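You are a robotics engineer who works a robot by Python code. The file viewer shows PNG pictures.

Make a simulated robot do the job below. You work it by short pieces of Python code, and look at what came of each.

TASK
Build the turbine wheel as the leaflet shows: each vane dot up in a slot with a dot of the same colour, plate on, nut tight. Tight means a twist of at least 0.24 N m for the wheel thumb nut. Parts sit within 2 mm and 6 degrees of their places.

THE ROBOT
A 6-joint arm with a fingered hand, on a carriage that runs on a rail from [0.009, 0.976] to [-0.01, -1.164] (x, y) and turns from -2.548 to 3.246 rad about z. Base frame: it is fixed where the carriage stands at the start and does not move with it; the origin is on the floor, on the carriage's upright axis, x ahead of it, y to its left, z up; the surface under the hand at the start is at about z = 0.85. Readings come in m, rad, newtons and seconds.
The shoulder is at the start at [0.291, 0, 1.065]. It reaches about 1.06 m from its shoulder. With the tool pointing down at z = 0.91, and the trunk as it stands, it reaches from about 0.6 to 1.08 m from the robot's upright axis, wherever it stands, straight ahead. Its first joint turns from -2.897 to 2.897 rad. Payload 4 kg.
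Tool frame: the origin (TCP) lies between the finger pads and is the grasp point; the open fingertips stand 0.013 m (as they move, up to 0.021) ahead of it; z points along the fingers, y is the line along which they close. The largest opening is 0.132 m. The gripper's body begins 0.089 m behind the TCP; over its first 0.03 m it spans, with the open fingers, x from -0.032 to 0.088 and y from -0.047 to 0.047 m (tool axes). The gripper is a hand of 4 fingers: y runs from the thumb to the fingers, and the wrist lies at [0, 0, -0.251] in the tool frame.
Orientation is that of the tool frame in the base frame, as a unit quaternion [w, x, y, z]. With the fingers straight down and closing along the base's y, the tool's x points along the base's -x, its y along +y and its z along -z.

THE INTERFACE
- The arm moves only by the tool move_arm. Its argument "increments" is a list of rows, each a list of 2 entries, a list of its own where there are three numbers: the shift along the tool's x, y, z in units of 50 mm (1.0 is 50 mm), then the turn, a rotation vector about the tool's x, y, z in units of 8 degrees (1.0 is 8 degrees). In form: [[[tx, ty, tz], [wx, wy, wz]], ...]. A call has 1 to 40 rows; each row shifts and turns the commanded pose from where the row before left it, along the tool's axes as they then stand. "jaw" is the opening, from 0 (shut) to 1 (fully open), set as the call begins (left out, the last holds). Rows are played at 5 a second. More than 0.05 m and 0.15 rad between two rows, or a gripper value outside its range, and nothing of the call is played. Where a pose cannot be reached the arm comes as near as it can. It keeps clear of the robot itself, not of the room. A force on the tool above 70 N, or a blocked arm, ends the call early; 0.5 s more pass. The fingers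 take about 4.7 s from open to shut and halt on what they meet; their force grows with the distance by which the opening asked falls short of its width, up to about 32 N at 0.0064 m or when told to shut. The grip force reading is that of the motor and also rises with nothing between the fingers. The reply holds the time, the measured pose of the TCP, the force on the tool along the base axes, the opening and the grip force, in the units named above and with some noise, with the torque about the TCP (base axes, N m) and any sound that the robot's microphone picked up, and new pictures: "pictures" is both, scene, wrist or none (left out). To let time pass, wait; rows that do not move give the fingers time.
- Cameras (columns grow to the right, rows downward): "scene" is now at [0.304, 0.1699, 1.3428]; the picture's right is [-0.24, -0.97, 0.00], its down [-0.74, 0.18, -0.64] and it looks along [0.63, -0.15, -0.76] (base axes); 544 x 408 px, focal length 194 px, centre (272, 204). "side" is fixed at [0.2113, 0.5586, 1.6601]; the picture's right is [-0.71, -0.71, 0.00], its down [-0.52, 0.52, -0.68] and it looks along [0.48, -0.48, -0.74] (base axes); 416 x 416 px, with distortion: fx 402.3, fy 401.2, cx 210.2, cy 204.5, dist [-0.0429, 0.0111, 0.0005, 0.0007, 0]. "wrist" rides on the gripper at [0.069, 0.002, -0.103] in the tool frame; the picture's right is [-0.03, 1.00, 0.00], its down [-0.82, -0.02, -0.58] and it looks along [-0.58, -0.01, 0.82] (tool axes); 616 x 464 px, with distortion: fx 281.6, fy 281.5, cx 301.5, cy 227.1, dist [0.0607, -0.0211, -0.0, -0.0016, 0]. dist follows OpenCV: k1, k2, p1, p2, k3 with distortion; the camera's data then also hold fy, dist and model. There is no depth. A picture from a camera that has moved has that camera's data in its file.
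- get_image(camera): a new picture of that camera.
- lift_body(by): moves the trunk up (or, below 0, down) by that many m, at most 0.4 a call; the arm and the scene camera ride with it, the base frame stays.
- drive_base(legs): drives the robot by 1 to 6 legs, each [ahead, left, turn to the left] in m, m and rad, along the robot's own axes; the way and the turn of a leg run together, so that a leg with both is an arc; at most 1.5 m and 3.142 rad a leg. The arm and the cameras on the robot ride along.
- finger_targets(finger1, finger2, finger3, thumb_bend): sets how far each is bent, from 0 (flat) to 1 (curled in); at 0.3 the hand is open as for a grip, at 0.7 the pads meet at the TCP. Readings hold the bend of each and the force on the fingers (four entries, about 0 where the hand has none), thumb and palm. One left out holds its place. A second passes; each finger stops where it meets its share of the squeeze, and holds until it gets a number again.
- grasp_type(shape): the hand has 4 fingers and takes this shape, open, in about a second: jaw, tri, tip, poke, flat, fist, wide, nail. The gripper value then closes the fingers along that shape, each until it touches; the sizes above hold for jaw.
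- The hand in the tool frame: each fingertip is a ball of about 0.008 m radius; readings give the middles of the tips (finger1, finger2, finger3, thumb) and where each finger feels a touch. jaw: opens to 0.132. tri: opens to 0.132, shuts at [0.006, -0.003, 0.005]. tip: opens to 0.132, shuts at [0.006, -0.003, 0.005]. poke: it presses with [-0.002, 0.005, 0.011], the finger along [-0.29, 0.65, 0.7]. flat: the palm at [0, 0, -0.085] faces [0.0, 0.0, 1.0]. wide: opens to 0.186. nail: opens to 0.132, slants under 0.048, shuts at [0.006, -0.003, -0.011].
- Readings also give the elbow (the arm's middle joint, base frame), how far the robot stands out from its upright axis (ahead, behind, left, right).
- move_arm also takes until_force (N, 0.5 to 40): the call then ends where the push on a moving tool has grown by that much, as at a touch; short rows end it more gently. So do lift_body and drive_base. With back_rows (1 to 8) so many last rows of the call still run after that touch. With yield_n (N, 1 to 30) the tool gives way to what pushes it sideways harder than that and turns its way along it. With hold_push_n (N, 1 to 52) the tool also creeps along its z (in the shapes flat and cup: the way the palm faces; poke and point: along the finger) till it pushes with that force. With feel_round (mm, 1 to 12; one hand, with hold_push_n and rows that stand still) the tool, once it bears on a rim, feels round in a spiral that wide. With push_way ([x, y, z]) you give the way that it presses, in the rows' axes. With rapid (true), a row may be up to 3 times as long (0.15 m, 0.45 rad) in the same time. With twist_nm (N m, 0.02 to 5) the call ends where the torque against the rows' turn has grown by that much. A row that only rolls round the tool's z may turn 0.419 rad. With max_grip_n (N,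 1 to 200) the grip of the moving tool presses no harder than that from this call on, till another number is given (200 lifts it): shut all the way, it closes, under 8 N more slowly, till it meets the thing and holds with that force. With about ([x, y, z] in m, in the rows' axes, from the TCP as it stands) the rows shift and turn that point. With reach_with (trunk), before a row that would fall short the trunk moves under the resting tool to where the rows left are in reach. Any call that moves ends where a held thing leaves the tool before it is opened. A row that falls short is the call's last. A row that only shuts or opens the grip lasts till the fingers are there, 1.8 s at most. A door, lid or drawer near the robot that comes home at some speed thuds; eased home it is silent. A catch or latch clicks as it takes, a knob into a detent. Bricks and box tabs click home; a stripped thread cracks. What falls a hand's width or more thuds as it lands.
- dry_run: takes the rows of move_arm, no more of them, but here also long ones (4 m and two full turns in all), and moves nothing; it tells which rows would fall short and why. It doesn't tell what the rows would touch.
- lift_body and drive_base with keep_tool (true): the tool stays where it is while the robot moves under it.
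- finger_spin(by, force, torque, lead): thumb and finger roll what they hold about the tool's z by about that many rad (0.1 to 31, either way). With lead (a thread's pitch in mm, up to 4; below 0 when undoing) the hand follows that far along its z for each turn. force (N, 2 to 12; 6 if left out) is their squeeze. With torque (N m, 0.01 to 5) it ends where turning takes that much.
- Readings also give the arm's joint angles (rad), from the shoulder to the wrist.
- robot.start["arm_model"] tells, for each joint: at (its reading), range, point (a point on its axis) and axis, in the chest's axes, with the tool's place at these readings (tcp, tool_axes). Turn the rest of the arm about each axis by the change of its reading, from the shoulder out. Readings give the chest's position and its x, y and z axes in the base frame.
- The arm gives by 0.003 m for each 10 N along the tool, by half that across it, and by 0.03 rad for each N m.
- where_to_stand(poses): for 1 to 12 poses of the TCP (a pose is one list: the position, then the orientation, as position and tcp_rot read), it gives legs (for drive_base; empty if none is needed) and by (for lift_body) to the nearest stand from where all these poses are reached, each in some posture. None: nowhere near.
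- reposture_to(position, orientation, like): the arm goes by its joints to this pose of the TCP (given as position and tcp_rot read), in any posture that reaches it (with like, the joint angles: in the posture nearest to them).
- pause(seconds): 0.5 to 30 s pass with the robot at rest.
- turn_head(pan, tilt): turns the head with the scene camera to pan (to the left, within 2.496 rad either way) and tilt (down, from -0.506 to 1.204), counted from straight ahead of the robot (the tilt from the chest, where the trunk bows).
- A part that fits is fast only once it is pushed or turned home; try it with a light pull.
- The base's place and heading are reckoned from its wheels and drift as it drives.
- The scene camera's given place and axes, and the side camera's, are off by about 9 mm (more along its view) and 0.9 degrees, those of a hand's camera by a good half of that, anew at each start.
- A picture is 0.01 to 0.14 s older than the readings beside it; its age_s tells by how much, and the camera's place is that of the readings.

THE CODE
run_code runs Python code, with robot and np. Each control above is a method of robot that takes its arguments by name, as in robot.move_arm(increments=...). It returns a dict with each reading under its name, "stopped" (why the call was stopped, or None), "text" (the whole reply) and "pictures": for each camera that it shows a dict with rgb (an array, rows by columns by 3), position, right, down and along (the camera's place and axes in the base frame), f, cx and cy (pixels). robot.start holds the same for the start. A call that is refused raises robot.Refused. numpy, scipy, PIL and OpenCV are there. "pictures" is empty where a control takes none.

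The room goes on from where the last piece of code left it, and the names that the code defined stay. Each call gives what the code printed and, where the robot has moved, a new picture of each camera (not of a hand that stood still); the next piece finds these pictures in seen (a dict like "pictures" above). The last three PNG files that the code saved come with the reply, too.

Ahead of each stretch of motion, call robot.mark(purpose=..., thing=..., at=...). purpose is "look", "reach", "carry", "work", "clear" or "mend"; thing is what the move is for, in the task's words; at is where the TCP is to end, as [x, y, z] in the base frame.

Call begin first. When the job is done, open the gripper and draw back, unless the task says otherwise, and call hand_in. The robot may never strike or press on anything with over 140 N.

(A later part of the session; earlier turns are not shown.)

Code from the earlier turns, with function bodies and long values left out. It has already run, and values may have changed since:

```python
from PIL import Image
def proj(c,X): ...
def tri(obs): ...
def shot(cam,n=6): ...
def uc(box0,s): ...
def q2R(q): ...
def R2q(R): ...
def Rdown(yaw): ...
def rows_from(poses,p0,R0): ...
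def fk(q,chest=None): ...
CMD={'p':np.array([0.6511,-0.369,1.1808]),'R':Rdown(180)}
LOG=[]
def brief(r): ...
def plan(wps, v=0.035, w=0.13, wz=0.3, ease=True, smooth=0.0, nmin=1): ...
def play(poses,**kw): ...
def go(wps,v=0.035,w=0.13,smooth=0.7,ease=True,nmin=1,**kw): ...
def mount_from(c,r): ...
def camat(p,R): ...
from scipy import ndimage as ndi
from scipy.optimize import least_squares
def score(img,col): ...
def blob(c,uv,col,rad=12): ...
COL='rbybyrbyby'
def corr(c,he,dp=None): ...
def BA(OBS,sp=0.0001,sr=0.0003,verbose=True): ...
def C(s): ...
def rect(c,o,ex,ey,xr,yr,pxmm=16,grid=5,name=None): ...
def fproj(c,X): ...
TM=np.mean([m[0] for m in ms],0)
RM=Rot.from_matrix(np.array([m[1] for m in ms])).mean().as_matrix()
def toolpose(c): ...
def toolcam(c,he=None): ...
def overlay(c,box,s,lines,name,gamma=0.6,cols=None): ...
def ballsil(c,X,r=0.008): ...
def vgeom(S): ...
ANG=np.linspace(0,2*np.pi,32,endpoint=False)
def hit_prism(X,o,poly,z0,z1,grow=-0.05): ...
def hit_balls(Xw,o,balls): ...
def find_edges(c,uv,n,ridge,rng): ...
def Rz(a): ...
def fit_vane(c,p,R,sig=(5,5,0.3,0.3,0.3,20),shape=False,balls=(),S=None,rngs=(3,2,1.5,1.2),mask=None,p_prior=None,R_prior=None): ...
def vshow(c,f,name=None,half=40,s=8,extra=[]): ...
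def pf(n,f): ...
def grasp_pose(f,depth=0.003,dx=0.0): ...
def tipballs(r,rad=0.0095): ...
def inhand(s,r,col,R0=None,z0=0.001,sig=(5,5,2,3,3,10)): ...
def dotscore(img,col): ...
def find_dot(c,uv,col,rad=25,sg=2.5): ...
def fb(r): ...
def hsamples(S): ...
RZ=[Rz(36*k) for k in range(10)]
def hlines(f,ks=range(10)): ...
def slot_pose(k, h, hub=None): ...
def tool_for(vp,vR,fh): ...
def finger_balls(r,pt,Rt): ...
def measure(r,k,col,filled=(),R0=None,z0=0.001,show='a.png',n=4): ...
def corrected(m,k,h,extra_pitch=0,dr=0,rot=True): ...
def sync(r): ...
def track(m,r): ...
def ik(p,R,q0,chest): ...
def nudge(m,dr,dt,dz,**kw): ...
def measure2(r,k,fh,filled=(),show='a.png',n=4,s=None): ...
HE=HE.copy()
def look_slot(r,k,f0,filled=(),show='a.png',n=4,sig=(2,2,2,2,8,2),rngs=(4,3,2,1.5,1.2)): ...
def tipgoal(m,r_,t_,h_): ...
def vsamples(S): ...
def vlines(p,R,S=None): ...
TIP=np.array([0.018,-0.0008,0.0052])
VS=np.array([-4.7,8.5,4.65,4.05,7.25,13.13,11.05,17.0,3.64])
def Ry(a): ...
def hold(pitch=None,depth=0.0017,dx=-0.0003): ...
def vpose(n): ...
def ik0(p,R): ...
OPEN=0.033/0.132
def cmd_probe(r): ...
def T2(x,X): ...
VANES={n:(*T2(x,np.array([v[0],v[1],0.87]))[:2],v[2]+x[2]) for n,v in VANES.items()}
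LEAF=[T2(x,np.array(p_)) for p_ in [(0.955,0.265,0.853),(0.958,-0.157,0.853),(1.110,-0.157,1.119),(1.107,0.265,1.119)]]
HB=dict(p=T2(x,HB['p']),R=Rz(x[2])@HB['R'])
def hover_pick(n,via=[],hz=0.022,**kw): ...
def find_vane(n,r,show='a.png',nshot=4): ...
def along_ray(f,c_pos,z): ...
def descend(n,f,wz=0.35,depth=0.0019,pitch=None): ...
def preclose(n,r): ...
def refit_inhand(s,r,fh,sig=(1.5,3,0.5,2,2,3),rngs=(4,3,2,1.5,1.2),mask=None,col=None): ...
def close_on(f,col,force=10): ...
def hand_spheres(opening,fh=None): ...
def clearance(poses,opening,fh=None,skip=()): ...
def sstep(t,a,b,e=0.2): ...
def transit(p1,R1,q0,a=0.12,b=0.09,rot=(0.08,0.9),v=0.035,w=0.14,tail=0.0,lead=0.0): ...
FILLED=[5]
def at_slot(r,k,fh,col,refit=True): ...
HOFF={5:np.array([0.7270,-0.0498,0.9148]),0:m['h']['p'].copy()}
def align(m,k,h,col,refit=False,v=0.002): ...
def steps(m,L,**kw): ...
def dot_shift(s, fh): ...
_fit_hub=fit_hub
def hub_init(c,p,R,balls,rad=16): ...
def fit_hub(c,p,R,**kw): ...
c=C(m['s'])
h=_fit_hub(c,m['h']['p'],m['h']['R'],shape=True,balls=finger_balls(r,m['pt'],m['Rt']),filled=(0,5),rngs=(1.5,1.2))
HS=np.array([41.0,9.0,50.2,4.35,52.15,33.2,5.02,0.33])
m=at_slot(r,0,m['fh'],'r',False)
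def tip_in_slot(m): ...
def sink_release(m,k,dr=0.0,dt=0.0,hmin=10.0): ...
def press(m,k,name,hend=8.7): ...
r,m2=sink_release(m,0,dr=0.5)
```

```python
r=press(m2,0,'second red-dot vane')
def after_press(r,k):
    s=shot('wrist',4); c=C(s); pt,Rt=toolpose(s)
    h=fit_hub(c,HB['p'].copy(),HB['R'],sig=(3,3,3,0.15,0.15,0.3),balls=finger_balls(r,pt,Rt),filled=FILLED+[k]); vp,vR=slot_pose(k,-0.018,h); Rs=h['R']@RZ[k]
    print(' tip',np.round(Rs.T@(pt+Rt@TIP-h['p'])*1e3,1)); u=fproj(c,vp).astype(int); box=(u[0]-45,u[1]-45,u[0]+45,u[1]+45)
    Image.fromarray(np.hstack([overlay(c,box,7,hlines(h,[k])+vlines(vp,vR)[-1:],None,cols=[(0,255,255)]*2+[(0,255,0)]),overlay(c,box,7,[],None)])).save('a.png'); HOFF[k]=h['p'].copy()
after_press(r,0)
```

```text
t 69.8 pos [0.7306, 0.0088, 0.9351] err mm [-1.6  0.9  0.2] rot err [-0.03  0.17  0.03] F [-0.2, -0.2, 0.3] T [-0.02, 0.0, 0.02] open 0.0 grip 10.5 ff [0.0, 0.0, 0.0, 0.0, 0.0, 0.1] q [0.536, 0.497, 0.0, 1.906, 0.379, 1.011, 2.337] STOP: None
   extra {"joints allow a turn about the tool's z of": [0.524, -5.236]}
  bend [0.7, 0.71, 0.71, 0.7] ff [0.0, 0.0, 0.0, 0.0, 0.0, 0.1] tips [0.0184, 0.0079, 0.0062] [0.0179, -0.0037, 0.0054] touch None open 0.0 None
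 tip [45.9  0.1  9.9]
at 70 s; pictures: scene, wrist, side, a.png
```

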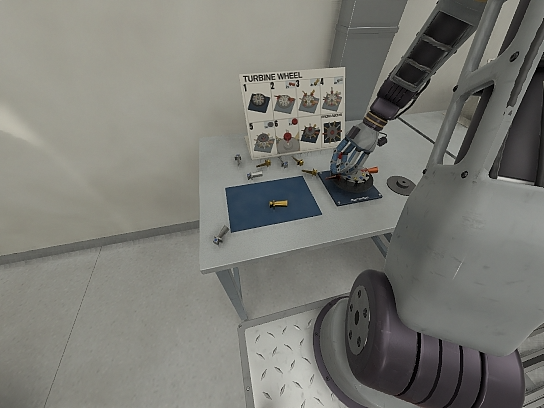

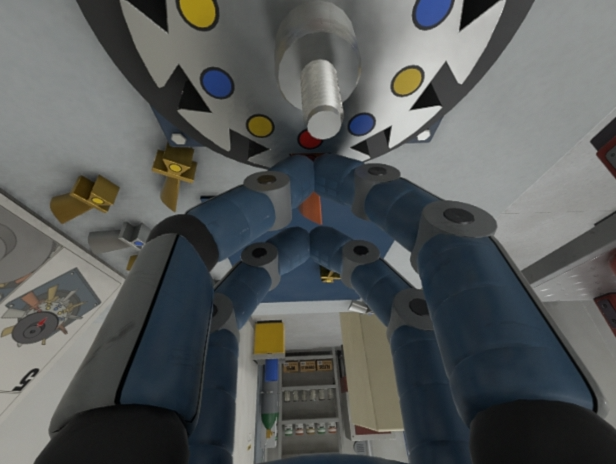

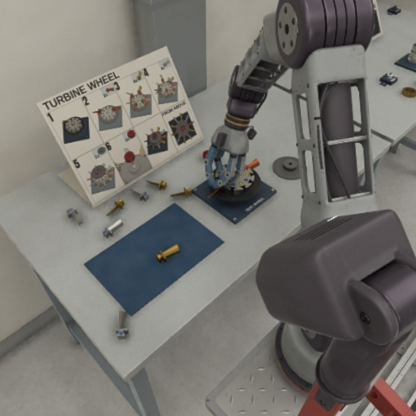

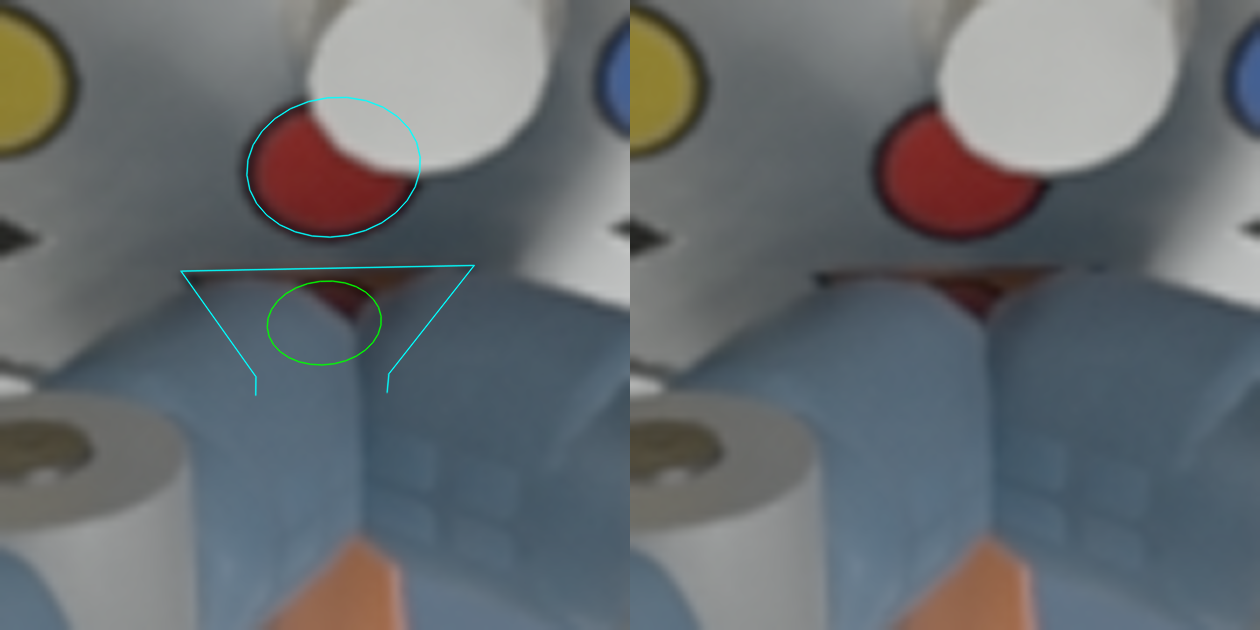

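```python
FILLED.append(0)
for n in ('Y3','Y4'):
    f=find_vane(n,r,show=n+'.png')
def plan_pick(n,r,hz=0.02,a=0.06,b=0.05,pitch=None,**kw):
    gp,gR=tool_for(*vpose(n),hold(pitch))
    poses=transit(gp+[0,0,hz],gR,r['joint angles'],a=a,b=b,tail=0.006,**kw); print(clearance(poses[1:],0.033)); print('at the grasp',clearance([(gp,gR)],0.033,skip=(n,))); return poses,gp
poses,gp=plan_pick('Y4',r)
```

```text
Y3 p [0.8854 0.0772 0.8674] ypr [24.76 -0.02 -0.04] rms 0.35 n 213 sd [0.24 0.27 0.23 0.13 0.12 0.25]
   start z 0.8686 moved [ 5.7  1.  -1.2] -0.2
Y4 p [0.8179 0.0448 0.8669] ypr [60.71  0.14  0.01] rms 0.29 n 228 sd [0.13 0.23 0.22 0.12 0.12 0.18]
   start z 0.8686 moved [ 5.6  1.3 -1.7] -1.3
 plan rows 10 turn -29 j7 [2.34 2.87] j6 min 0.71 max dq 0.13 top z 0.965
{'stud': (21.6, 8), 'boss': (31.9, 0), 'wheel': (-0.1, 8), 'leaflet': (102.8, 8), 'vanes': (11.9, (8, 'Y4'))}
at the grasp {'stud': (14.6, 0), 'boss': (18.0, 0), 'wheel': (-5.3, 0), 'leaflet': (93.7, 0), 'vanes': (21.0, (0, 'Y3'))}
at 70 s; pictures: Y3.png, Y4.png
```

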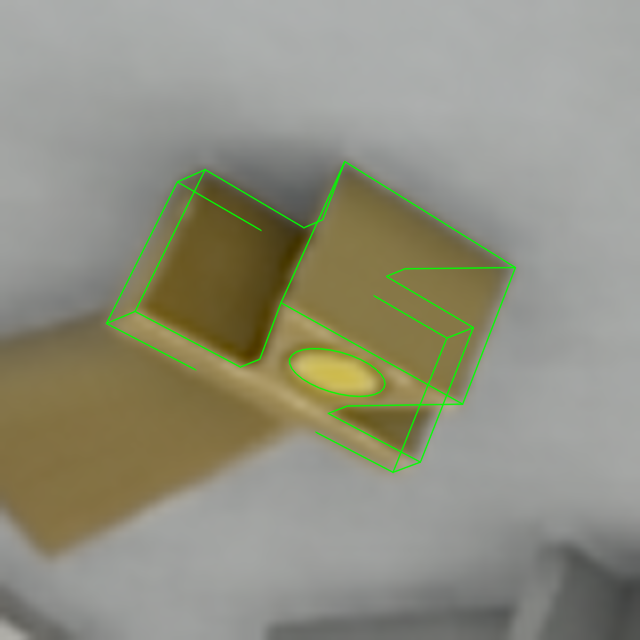

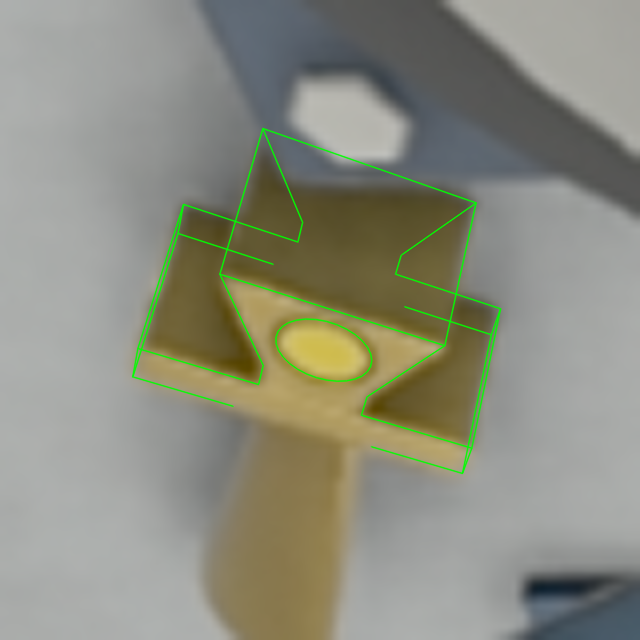

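```python
def hand_spheres(opening,fh=None):
    B=[]; yt=opening/2+0.008
    for x in (0.018,-0.018):
        for sg in (1,-1):
            ch=[(yt,0.005,0.0095),(yt+0.014,-0.015,0.012),(0.036+yt*0.5,-0.044,0.0135),(0.036,-0.089,0.013)]
            for a,b in zip(ch[:-1],ch[1:]):
                for u in (0,.33,.66): y,z,rr=np.array(a)*(1-u)+np.array(b)*u; B.append((x,sg*y,z,rr))
    B+=[(0.072,y,-0.106,0.022) for y in (-0.012,0.008)]+[(x,y,z,0.026) for x in (-.01,.01) for y in (-.024,.024) for z in (-0.11,-0.14)]+[(0,0,z,0.05) for z in (-0.19,-0.25)]+[(0,0,-0.27,0.07)]
    if fh is not None:
        for X in [(0,-.006,-.0085,.0095),(0,.006,-.0085,.0095),(.009,.009,-.0085,.009),(.009,-.009,-.0085,.009)]+[(x,0,-.0085,.0095) for x in (.02,.03,.04,.048)]: B.append((*(fh['p']+fh['R']@X[:3]),X[3]))
    return np.array(B)
def clearance(poses,opening,fh=None,skip=(),B=None):
    B=hand_spheres(opening,fh) if B is None else B; out={}
    def upd(n,d,i):
        d=float(np.min(d))
        if n not in out or d<out[n][0]: out[n]=(d,i)
    def vbox(X,vp,vR):
        L=(X-vp)@vR; return np.linalg.norm(np.maximum(np.maximum(np.array([-.005,-.013,-.017])-L,L-np.array([.055,.013,0])),0),axis=1)
    for i,(p,R) in enumerate(poses):
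        X=p+B[:,:3]@R.T; rr=B[:,3]; q=X-HB['p']; rad=np.hypot(q[:,0],q[:,1]); cyl=lambda a,b:np.hypot(np.maximum(rad-a,0),np.maximum(q[:,2]-b,0))-rr
        upd('stud',np.minimum(cyl(0.005,0.036),cyl(0.013,0.012)),i); upd('hub',np.minimum(cyl(0.053,0),cyl(0.072,-0.017)),i)
        for k in FILLED: upd('seated',vbox(X,*slot_pose(k,-0.018))-rr,(i,k))
        e1=LEAF[1]-LEAF[0];e2=LEAF[3]-LEAF[0];u=np.clip((X-LEAF[0])@e1/(e1@e1),0,1);v=np.clip((X-LEAF[0])@e2/(e2@e2),0,1)
        upd('leaflet',np.linalg.norm(X-(LEAF[0]+u[:,None]*e1+v[:,None]*e2),axis=1)-rr,i)
        for n in VANES:
            if n not in skip: upd('vanes',vbox(X,*vpose(n))-rr,(i,n))
    return {k:(round(v[0]*1e3,1),v[1]) for k,v in out.items()}
def ok(cl,lim=1.5): print(' clear',cl); return min(v[0] for v in cl.values())>lim
VANES['Y4']=(0.8165,0.0435,60.7); VANES['Y3']=(0.8835,0.0755,24.8)
def to_vane(n,name,r,**kw):
    poses,gp=plan_pick(n,r,**kw); assert ok(clearance(poses[1:],0.033))
    robot.mark(purpose='reach',thing=name,at=list(map(float,gp)))
    r=play(poses,jaw=OPEN); return r,find_vane(n,r,show='b.png')
r,f=to_vane('Y4','first yellow-dot vane',r)
```

```text
plan rows 10 turn -31 j7 [2.34 2.9 ] j6 min 0.70 max dq 0.13 top z 0.965
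{'stud': (22.9, 8), 'hub': (21.5, 0), 'seated': (16.9, (8, 0)), 'leaflet': (101.1, 8), 'vanes': (11.9, (8, 'Y4'))}
at the grasp {'stud': (16.3, 0), 'hub': (17.8, 0), 'seated': (9.9, (0, 0)), 'leaflet': (91.5, 0), 'vanes': (20.4, (0, 'Y3'))}
 clear {'stud': (22.9, 8), 'hub': (21.5, 0), 'seated': (16.9, (8, 0)), 'leaflet': (101.1, 8), 'vanes': (11.9, (8, 'Y4'))}
t 72.8 pos [0.8226, 0.058, 0.8978] err mm [-0.6  1.   0.1] rot err [-0.05  0.42  0.13] F [0.0, 0.0, 0.5] T [0.01, 0.01, -0.01] open 0.034 grip 0.1 ff [0.1, 0.0, 0.0, 0.1, 0.0, 0.0] q [0.37, 0.562, 0.0, 1.899, 0.513, 0.707, 2.882] STOP: None
   extra {"joints allow a turn about the tool's z of": [0.0, -5.76]}
Y4 p [0.8153 0.0431 0.8672] ypr [60.38 -0.15 -0.01] rms 0.24 n 210 sd [0.06 0.12 0.16 0.12 0.11 0.13]
   start z 0.8686 moved [-1.2 -0.4 -1.4] -0.3
at 73 s; pictures: scene, wrist, side, b.png
```

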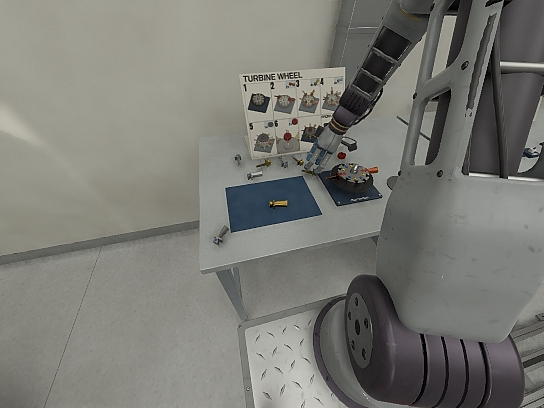

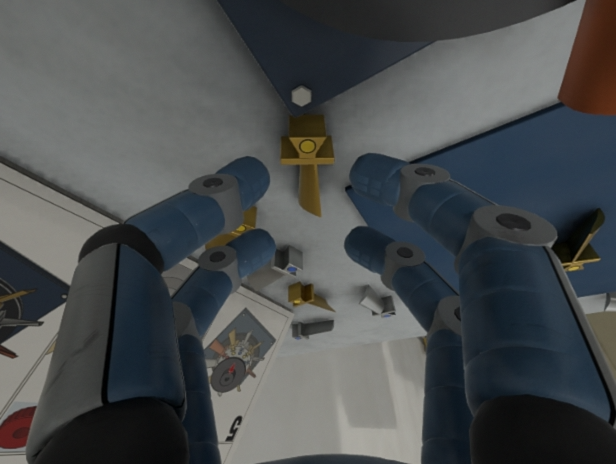

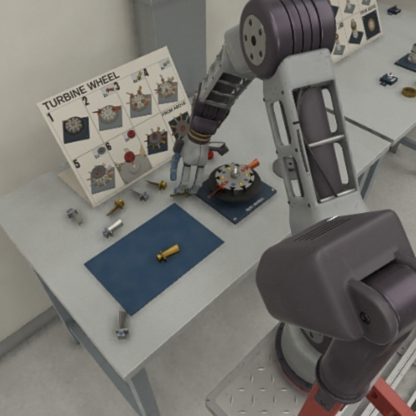

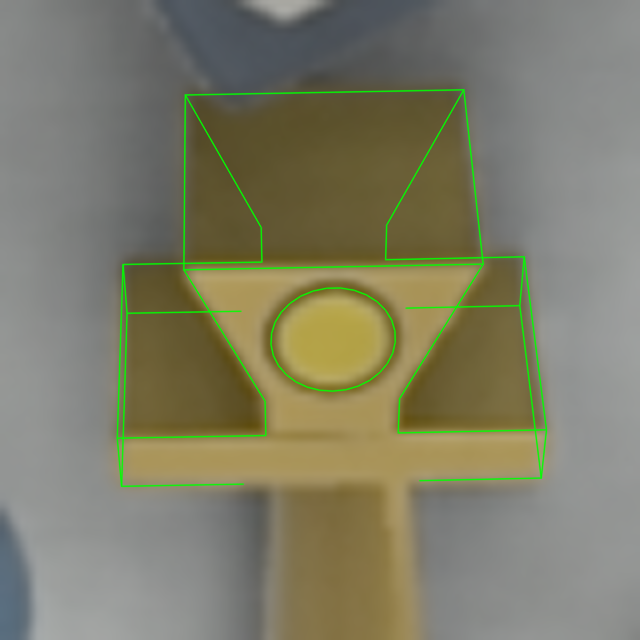

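```python
def pick(n,f,depth=0.0017,pitch=None):
    r=descend(n,f,depth=depth,pitch=pitch); f=preclose(n,r)
    b=f['R'].T@(f['pt']+f['Rt']@TIP-f['p'])*1e3
    if not(-2.2<b[0]<1.6 and abs(b[1])<2 and -3.2<b[2]<-0.8):
        d=f['R']@(np.array([-0.3,0,-1.9])-b)*1e-3*0.8; r=go([(CMD['p']+d,CMD['R'])]); f=preclose(n,r)
        b=f['R'].T@(f['pt']+f['Rt']@TIP-f['p'])*1e3; assert -2.6<b[0]<2 and abs(b[1])<2.5 and -3.6<b[2]<-0.6
    return close_on(f,n[0].lower())
r,fh=pick('Y4',f)
```

```text
t 73.8 pos [0.8213, 0.0551, 0.8757] err mm [-1.2 -0.6 -0.7] rot err [-0.04  0.33 -0.08] F [0.3, 0.8, 0.7] T [-0.02, 0.04, -0.02] open 0.034 grip 0.1 ff [0.1, 0.1, 0.0, 0.0, 0.1, 0.0] q [0.374, 0.595, 0.0, 1.911, 0.543, 0.667, 2.848] STOP: None
   extra {"joints allow a turn about the tool's z of": [0.175, -5.76]}
Y4 p [0.8174 0.0446 0.8678] ypr [60.13 -0.24 -0.02] rms 0.30 n 193 sd [0.07 0.13 0.14 0.12 0.12 0.14]
   start z 0.8686 moved [ 2.4  2.2 -0.8] -0.3
   ball in vane axes [-2.33  0.99 -0.13]  by table height: z -0.92
t 74.3 pos [0.8216, 0.0554, 0.8752] err mm [-2.4 -1.3  0.2] rot err [-0.11  0.45 -0.13] F [0.3, -1.3, -0.5] T [0.01, 0.0, -0.05] open 0.034 grip 0.2 ff [0.0, 0.1, 0.1, 0.0, 0.0, 0.0] q [0.372, 0.6, 0.0, 1.906, 0.543, 0.665, 2.852] STOP: None
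   extra {"joints allow a turn about the tool's z of": [0.175, -5.76]}
Y4 p [0.8157 0.0434 0.867 ] ypr [60.   -0.16  0.04] rms 0.29 n 196 sd [0.07 0.13 0.15 0.11 0.12 0.14]
   start z 0.8686 moved [ 0.7  0.9 -1.6] -0.4
   ball in vane axes [-0.55 -0.43 -1.35]  by table height: z -2.93
t 75.7 pos [0.8215, 0.0553, 0.875] err mm [-2.5 -1.4 -0. ] rot err [-0.11  0.45 -0.13] F [-0.4, 0.8, -0.9] T [0.02, 0.04, 0.03] open 0.0116 grip 9.9 ff [9.0, 0.1, 0.1, 0.1, 8.1, 0.0] q [0.372, 0.6, 0.0, 1.906, 0.543, 0.665, 2.85] STOP: None
   extra {'mean force': [0.05, 0.13, 0.03], 'touch': [[0.019, 0.0076, 0.005], None, None, [0.02, -0.0074, 0.0035]], "joints allow a turn about the tool's z of": [0.175, -5.76]}
  bend [0.68, 0.72, 0.72, 0.66] ff [9.0, 0.1, 0.1, 0.1, 8.1, 0.0] tips [0.0181, 0.0128, 0.0037] [0.0175, -0.0115, 0.0031] touch [[0.019, 0.0076, 0.005], None, None, [0.02, -0.0074, 0.0035]] open 0.0116 None
  in hand [16.93 -1.24  4.02] [-179.7  -18.1  179.3] rms 0.33 n 49 shift (vane axes) [ 0.09 -0.88  0.11] turn [-0.5 -0.6 -0.1]
at 76 s; pictures: scene, wrist, side, a.png
```

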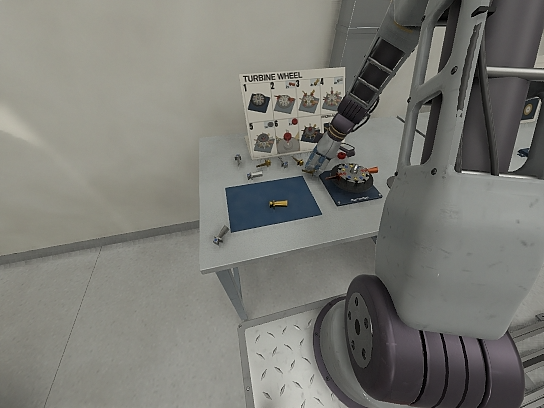

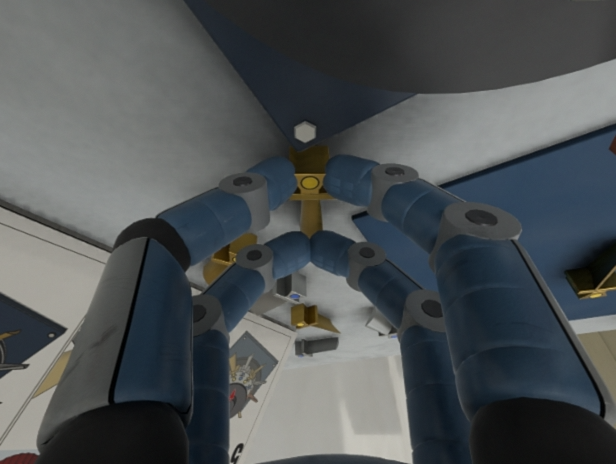

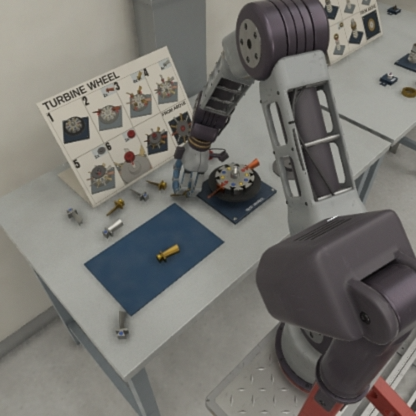

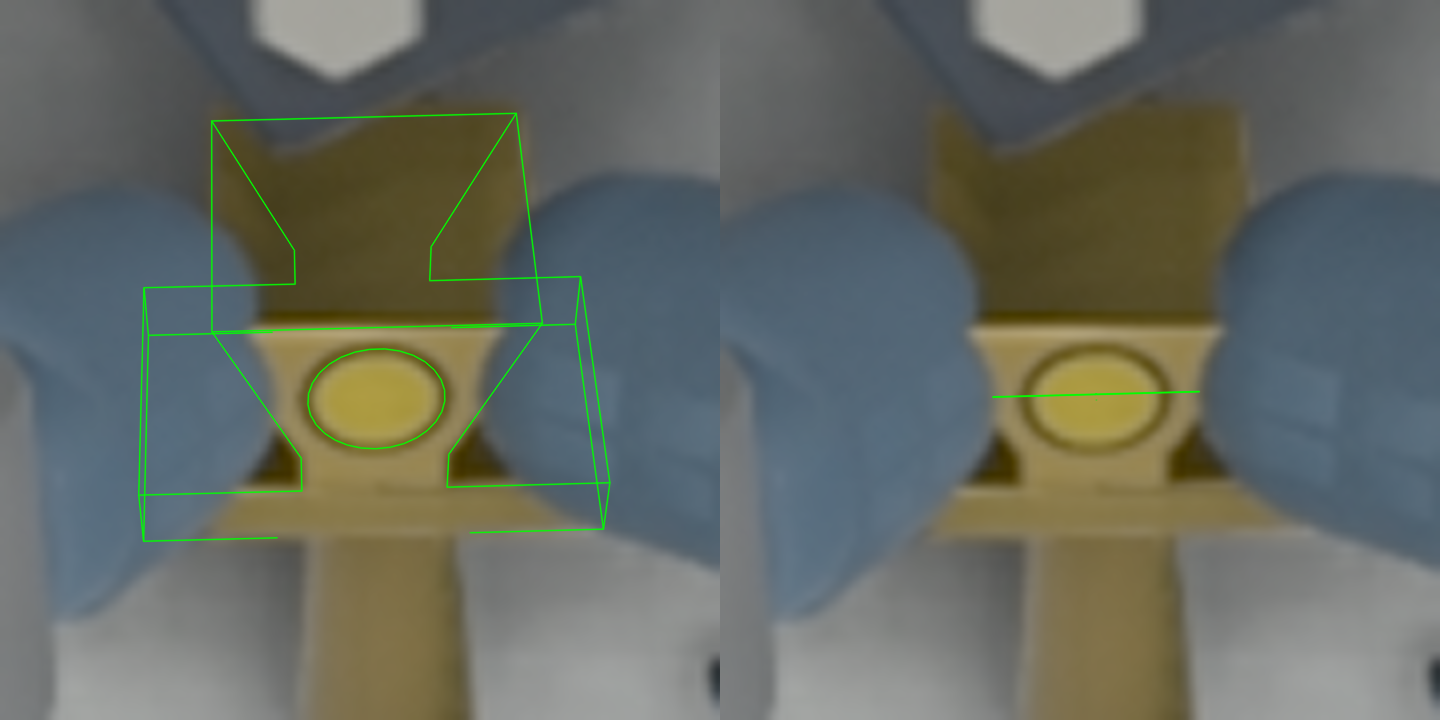

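```python
def find_edges(c,uv,n,ridge,rng):
    if 'spl' not in c: c['spl']=[ndi.spline_filter(c['rgb'][...,k].astype(float),3) for k in range(3)]
    s=np.arange(-rng-1,rng+1.001,0.1); Q=uv[:,None]+n[:,None]*s[None,:,None]
    V=np.stack([ndi.map_coordinates(c['spl'][k],[Q[...,1],Q[...,0]],order=3,prefilter=False,mode='nearest') for k in range(3)],-1)
    Y=V@np.array([.3,.59,.11]); dV=V[:,15:-5]-V[:,5:-15]; dY=Y[:,15:-5]-Y[:,5:-15]
    G=np.sqrt(dY**2+1.0*((dV-dY[...,None])**2).sum(-1)); Rg=(Y[:,20:]+Y[:,:-20])/2-Y[:,10:-10]
    G=np.where(ridge[:,None],Rg,G); ss=s[10:-10]; k=np.argmax(G,1); g=G[np.arange(len(k)),k]
    return ss[k],np.where((k>0)&(k<len(ss)-1),g*1.4,0)
for nm,F in (('R2',m['fh']),('Y4',fh)):
    t=toolcam(F['s']); X=F['p']+np.c_[3.75*np.cos(ANG),3.75*np.sin(ANG),0*ANG+.43]@F['R'].T*1e-3; uv=fproj(t,X); cen=uv.mean(0); n=(uv-cen)/np.linalg.norm(uv-cen,axis=1)[:,None]
    off,g=find_edges(t,uv,n,np.ones(32,bool),1.5); print(nm,'ring',np.round(3.75*(1+off/np.linalg.norm(uv-cen,axis=1)),2)[::2])
VS[8]=3.8
t,f2=refit_inhand(m['fh']['s'],LOG[-9],m['fh'],sig=(2,3,2,2,3,3),col='r')
t,f2=refit_inhand(fh['s'],r,dict(p=np.array([0.0176,-0.0013,0.0026]),R=fh['R']@Ry(1.5)),sig=(2,3,2,2,3,3),col='y'); f2['s']=fh['s']; vshow(t,f2,'a.png',half=45)
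```

```text
R2 ring [3.56 3.75 3.65 3.66 3.67 3.62 3.66 3.64 3.75 3.69 3.65 3.62 3.62 3.53 3.56 3.64]
Y4 ring [3.75 3.69 3.7  3.66 3.62 3.62 3.61 3.59 3.69 3.64 3.75 3.75 3.71 3.66 3.65 3.7 ]
  in hand [17.84 -1.58  2.27] [-178.3  -22.7  177.7] rms 0.27 n 112 shift (vane axes) [ 0.03 -0.02 -0.  ] turn [0.  0.1 0. ]
  in hand [17.42 -1.41  3.05] [ 179.4  -19.9 -179.9] rms 0.28 n 65 shift (vane axes) [ 0.32 -0.11 -0.37] turn [0.6 0.3 0.8]
at 76 s; pictures: a.png
```

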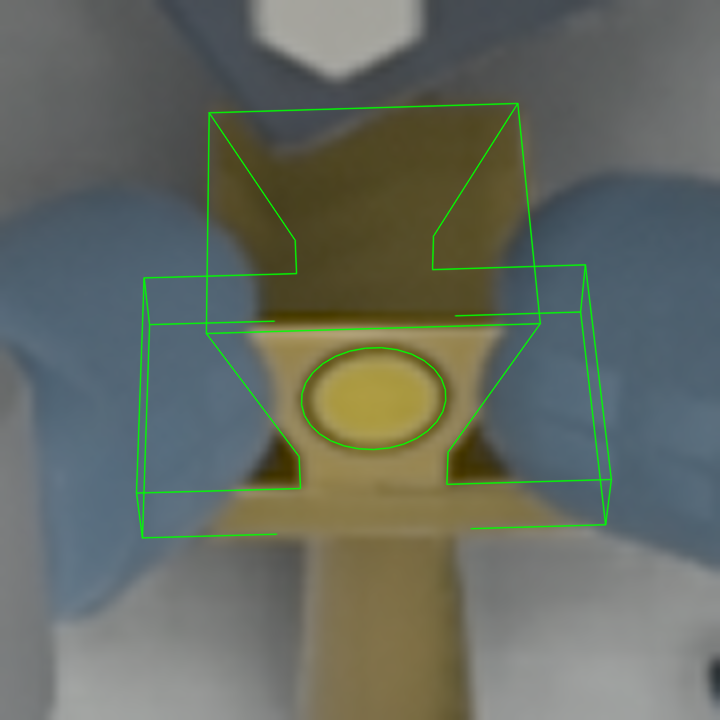

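```python
VS[8]=3.66; fh=f2
def hub_guess(k):
    A=[];b=[]
    for j,p in HOFF.items():
        a=np.radians(36*j); A.append([1,np.cos(a),np.sin(a)]); b.append(p-HB['p'])
    A=np.array(A);b=np.array(b); 
    # constant part plus a part that turns with the hand
    M=[];y=[]
    for j,p in HOFF.items():
        M.append(np.c_[np.eye(2),(HB['R']@RZ[j])[:2,:2]]); y.append((p-HB['p'])[:2])
    x=np.linalg.lstsq(np.vstack(M),np.concatenate(y),rcond=None)[0]
    o=x[:2]+(HB['R']@RZ[k])[:2,:2]@x[2:]; return dict(p=HB['p']+[*o,b[:,2].mean()],R=HB['R'])
def carry(n,k,name,r,fh,h=0.005,**kw):
    tp,tR=tool_for(*slot_pose(k,h,hub_guess(k)),fh); kw=dict(dict(a=0.13,b=0.05,tail=0.005,lead=0.008),**kw)
    poses=transit(tp,tR,r['joint angles'],**kw); assert ok(clearance(poses,0.012,fh,skip=(n,))) and len(poses)<=40
    robot.mark(purpose='carry',thing=name,at=list(map(float,tp-[0,0,0.010])))
    r=play(poses); fb(r); VANES.pop(n); return r,at_slot(r,k,fh,n[0].lower())
def at_slot(r,k,fh,col,refit=True):
    s=shot('wrist',5)
    if refit: t,fh=refit_inhand(s,r,fh,sig=(1.2,3,1.2,2,3,3),col=col); fh['s']=s
    m=measure2(r,k,fh,filled=FILLED,s=s); track(m,r)
    if not refit: m['d']=dot_shift(s,fh)
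    return m
r,m=carry('Y4',9,'first yellow-dot vane',r,fh,a=0.10,b=0.015)
```

```text
plan rows 10 turn -7 j7 [2.84 2.94] j6 min 0.67 max dq 0.06 top z 0.962
 clear {'stud': (16.6, 0), 'hub': (4.1, 9), 'seated': (9.0, (9, 0)), 'leaflet': (98.9, 0), 'vanes': (23.2, (0, 'Y3'))}
t 78.0 pos [0.7648, -0.003, 0.9456] err mm [-1.5 -0.5  0. ] rot err [-0.01  0.26  0.31] F [-0.6, -0.4, -0.7] T [0.03, 0.0, -0.02] open 0.0115 grip 10.6 ff [9.3, 0.0, 0.0, 0.0, 8.1, 0.1] q [0.529, 0.422, 0.0, 1.988, 0.508, 0.763, 2.873] STOP: None
   extra {'touch': [[0.0187, 0.0089, 0.0044], None, None, [0.0196, -0.008, 0.004]], "joints allow a turn about the tool's z of": [0.0, -5.76]}
  bend [0.68, 0.72, 0.72, 0.66] ff [9.3, 0.0, 0.0, 0.0, 8.1, 0.1] tips [0.0181, 0.0128, 0.0037] [0.0175, -0.0115, 0.0031] touch [[0.0187, 0.0089, 0.0044], None, None, [0.0196, -0.008, 0.004]] open 0.0115 None
  in hand [18.21 -1.45  1.48] [-179.7  -20.3 -179.5] rms 0.23 n 89 shift (vane axes) [-1.27 -0.03  1.21] turn [ 0.7  0.4 -0.8]
 hub p [ 0.7305 -0.0524  0.9148] ypr [89.86 -0.08  0.03] rms 0.29 n 329 sd [0.03 0.03 0.04 0.08 0.07 0.05]
 underside in slot axes mm [-0.89 -0.46  7.34] turn deg [ 0.69  0.45 -0.71]
 true-cmd mm [-1.09  2.12  1.04] dq mrad [-4.1 -3.3  0.   2.  -5.2  3.   2.8] step [  -6.7  -73.2    0.    86.3  131.2 -256.1  533.4]
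at 78 s; pictures: scene, wrist, side, a.png
```

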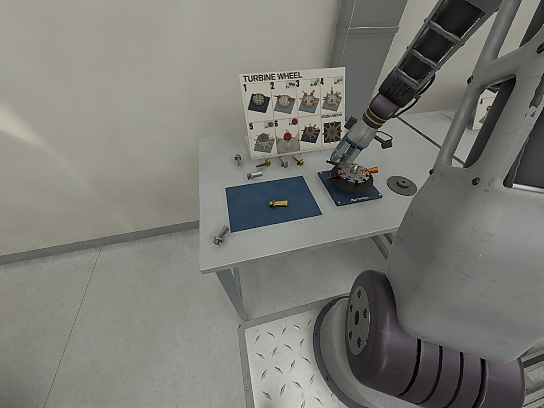

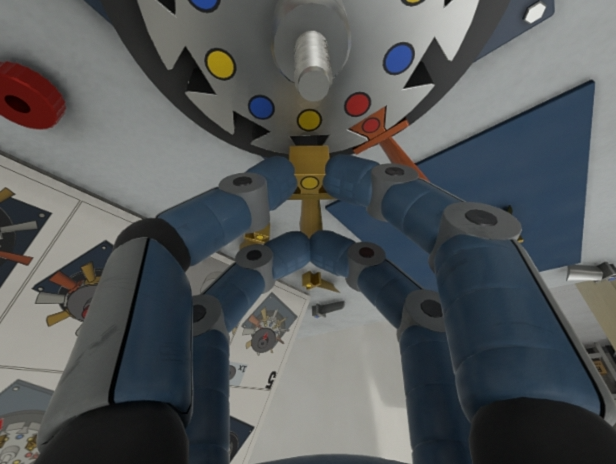

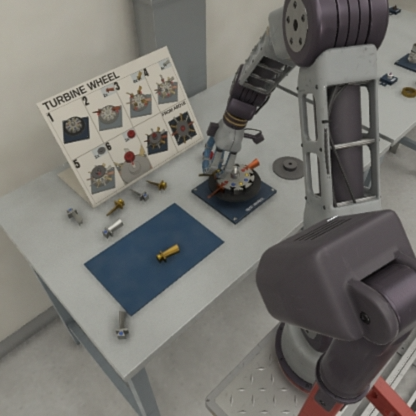

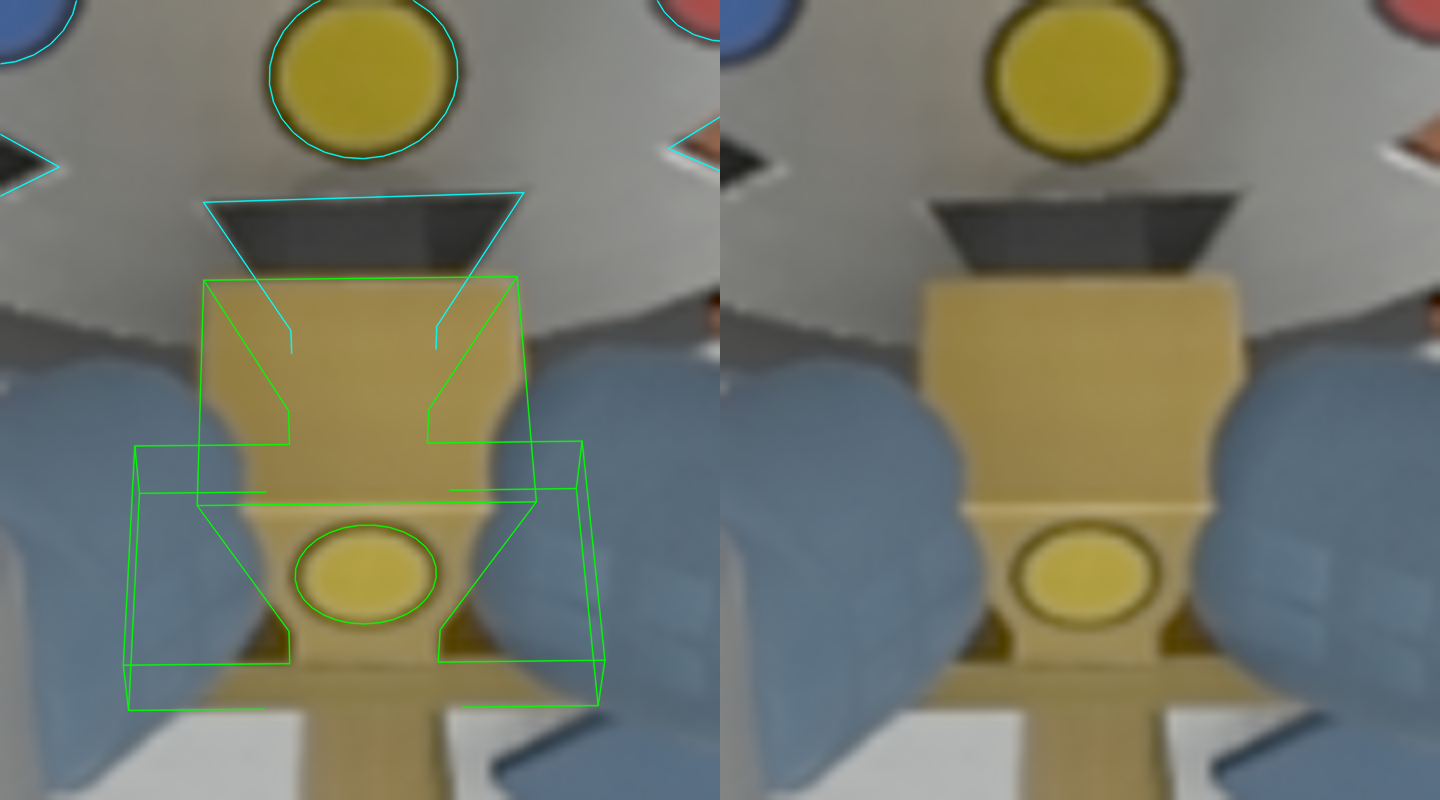

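```python
CAMT=TM+RM@HE[:3]
def blend_depth(new,old,wo=0.45):
    ref=lambda F:F['p']+F['R']@[-0.002,0,-0.008]-CAMT
    d=ref(new); L=np.linalg.norm(d); out=dict(new); out['p']=new['p']+d/L*wo*(np.linalg.norm(ref(old))-L); return out
fh=blend_depth(m['fh'],fh); m=measure2(r,9,fh,filled=FILLED,s=m['s'],show=None)
def at_slot(r,k,fh,col,refit=True):
    s=shot('wrist',5)
    if refit: t,f2=refit_inhand(s,r,fh,sig=(1.2,3,1.2,2,3,3),col=col); f2['s']=s; fh=blend_depth(f2,fh)
    m=measure2(r,k,fh,filled=FILLED,s=s); track(m,r)
    if not refit: m['d']=dot_shift(s,fh)
    return m
r,m=align(m,9,0.0012,'y')
```

```text
hub p [ 0.7305 -0.0524  0.9148] ypr [89.86 -0.08  0.03] rms 0.29 n 329 sd [0.03 0.03 0.04 0.08 0.07 0.05]
 underside in slot axes mm [-0.35 -0.44  6.74] turn deg [ 0.69  0.45 -0.71]
t 78.9 pos [0.764, -0.001, 0.941] err mm [-1.6  0.9  0.9] rot err [-0.1   0.47 -0.09] F [0.6, 0.8, -1.1] T [0.0, 0.03, -0.03] open 0.0115 grip 9.8 ff [9.2, 0.0, 0.0, 0.0, 8.1, 0.1] q [0.531, 0.426, 0.0, 1.998, 0.522, 0.747, 2.845] STOP: None
   extra {'touch': [[0.019, 0.008, 0.0047], None, None, [0.0202, -0.0077, 0.0041]], "joints allow a turn about the tool's z of": [0.175, -5.76]}
  bend [0.68, 0.72, 0.72, 0.66] ff [9.2, 0.0, 0.0, 0.0, 8.1, 0.1] tips [0.0181, 0.0128, 0.0037] [0.0175, -0.0115, 0.0031] touch [[0.019, 0.008, 0.0047], None, None, [0.0202, -0.0077, 0.0041]] open 0.0115 None
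 hub p [ 0.731  -0.0532  0.9156] ypr [89.68  0.03 -0.05] rms 0.34 n 325 sd [0.02 0.02 0.03 0.08 0.06 0.04]
 underside in slot axes mm [-0.87  0.47  2.51] turn deg [ 0.26  0.11 -0.16]
 true-cmd mm [-1.93  1.68  2.35] dq mrad [ -5.2  -4.4   0.   -1.1 -14.8   6.1  16.9] step [  3.1   5.1   0.   13.   23.6 -19.1 -42.2]
 top moved in hand px [0. 0.] match 1.00
at 79 s; pictures: scene, wrist, side, a.png
```

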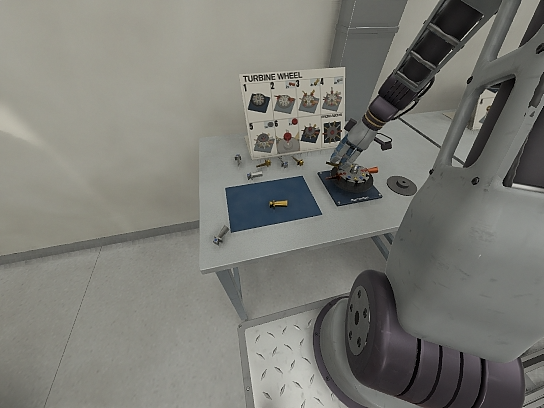

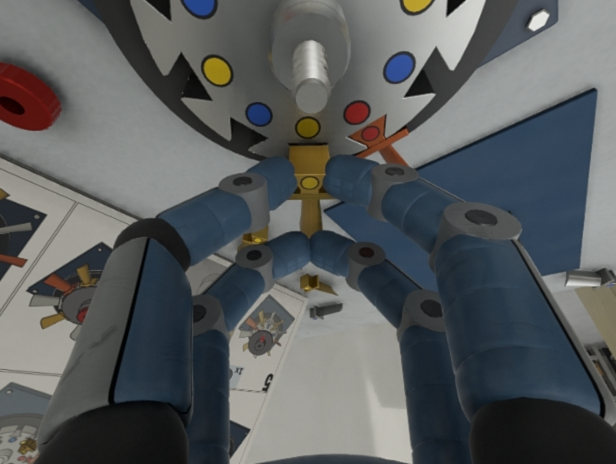

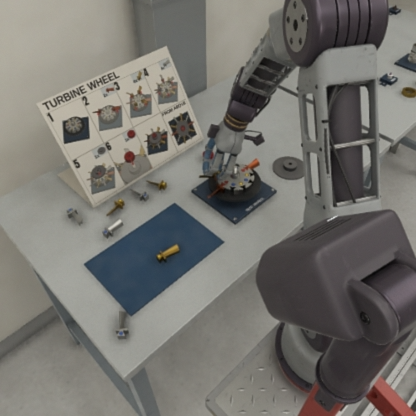

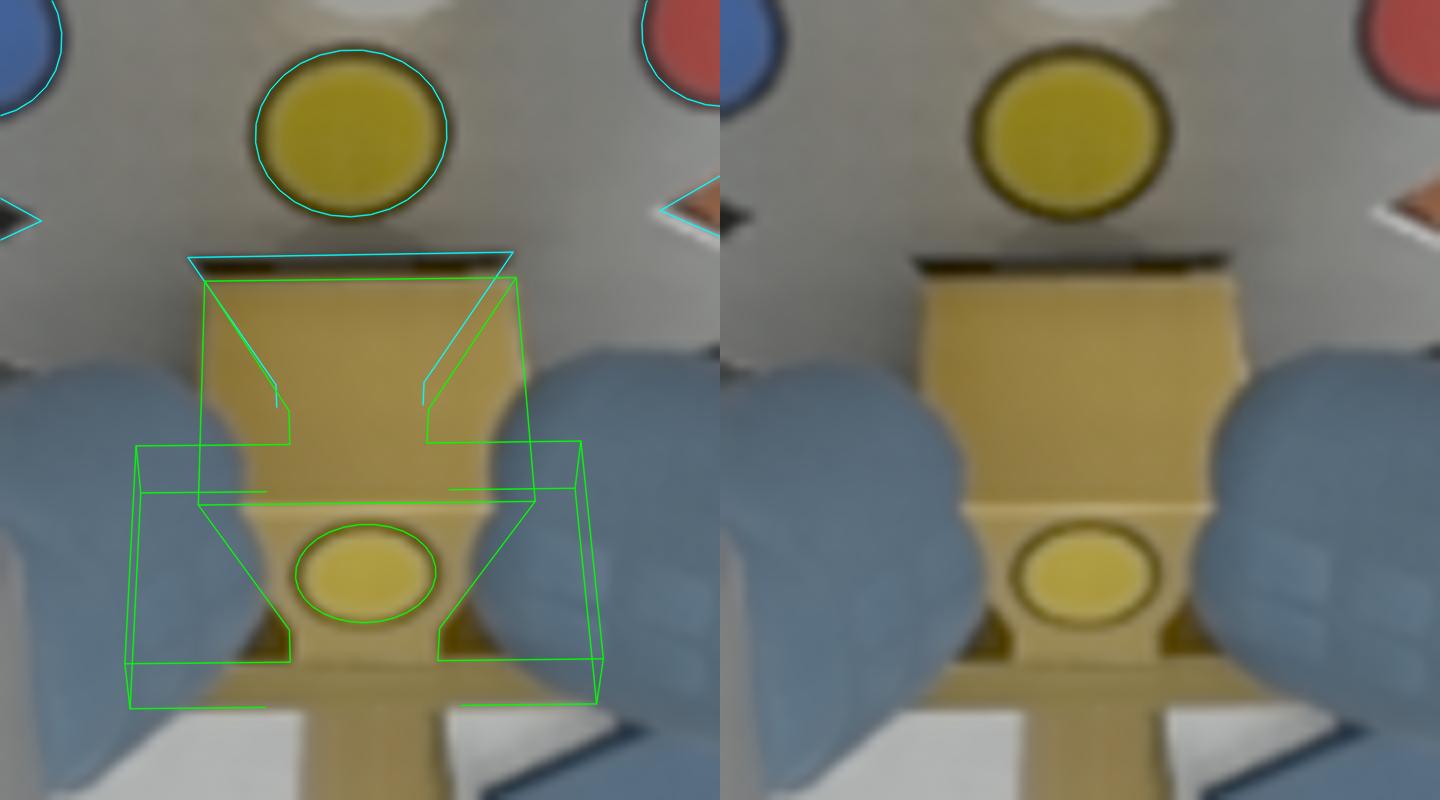

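```python
def enter(m,k,col,hend=-1.4,g=0.9,extra=(0,0)):
    b=m['bot']*1e3; dr=-b[0]*g+extra[0]; dt=-b[1]*g+extra[1]; d1=min(0,0.8-b[2]); d2=hend-(b[2]+d1)
    r=steps(m,[(dr,dt,d1),(0,0,d2*0.45),(0,0,d2*0.55)]); return r,at_slot(r,k,m['fh'],col,False)
r,m=enter(m,9,'y')
```

```text
t 79.6 pos [0.765, -0.0009, 0.9376] err mm [-1.4  0.6  1.4] rot err [-0.1   0.47 -0.09] F [0.2, -0.4, 0.1] T [-0.01, 0.01, -0.02] open 0.0115 grip 9.4 ff [9.0, 0.0, 0.0, 0.0, 8.3, 0.0] q [0.531, 0.431, 0.0, 2.002, 0.527, 0.74, 2.84] STOP: None
   extra {'touch': [[0.0198, 0.0077, 0.0048], None, None, [0.0189, -0.008, 0.0044]], "joints allow a turn about the tool's z of": [0.175, -5.76]}
  bend [0.68, 0.72, 0.72, 0.66] ff [9.0, 0.0, 0.0, 0.0, 8.3, 0.0] tips [0.0176, 0.0122, 0.0044] [0.0175, -0.0115, 0.0031] touch [[0.0198, 0.0077, 0.0048], None, None, [0.0189, -0.008, 0.0044]] open 0.0115 None
 hub p [ 0.7301 -0.0535  0.9147] ypr [89.67  0.15  0.03] rms 0.36 n 325 sd [0.02 0.02 0.03 0.07 0.06 0.04]
 underside in slot axes mm [-0.12  0.75 -1.24] turn deg [ 0.37  0.09 -0.09]
 true-cmd mm [-2.51  2.05  2.52] dq mrad [ -3.7  -6.8   0.    1.8 -14.9   6.9  17.1] step [-1.5  7.3  0.   1.1  5.  -7.8 -5.2]
 top moved in hand px [0.  0.2] match 0.98
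at 80 s; pictures: scene, wrist, side, a.png
```

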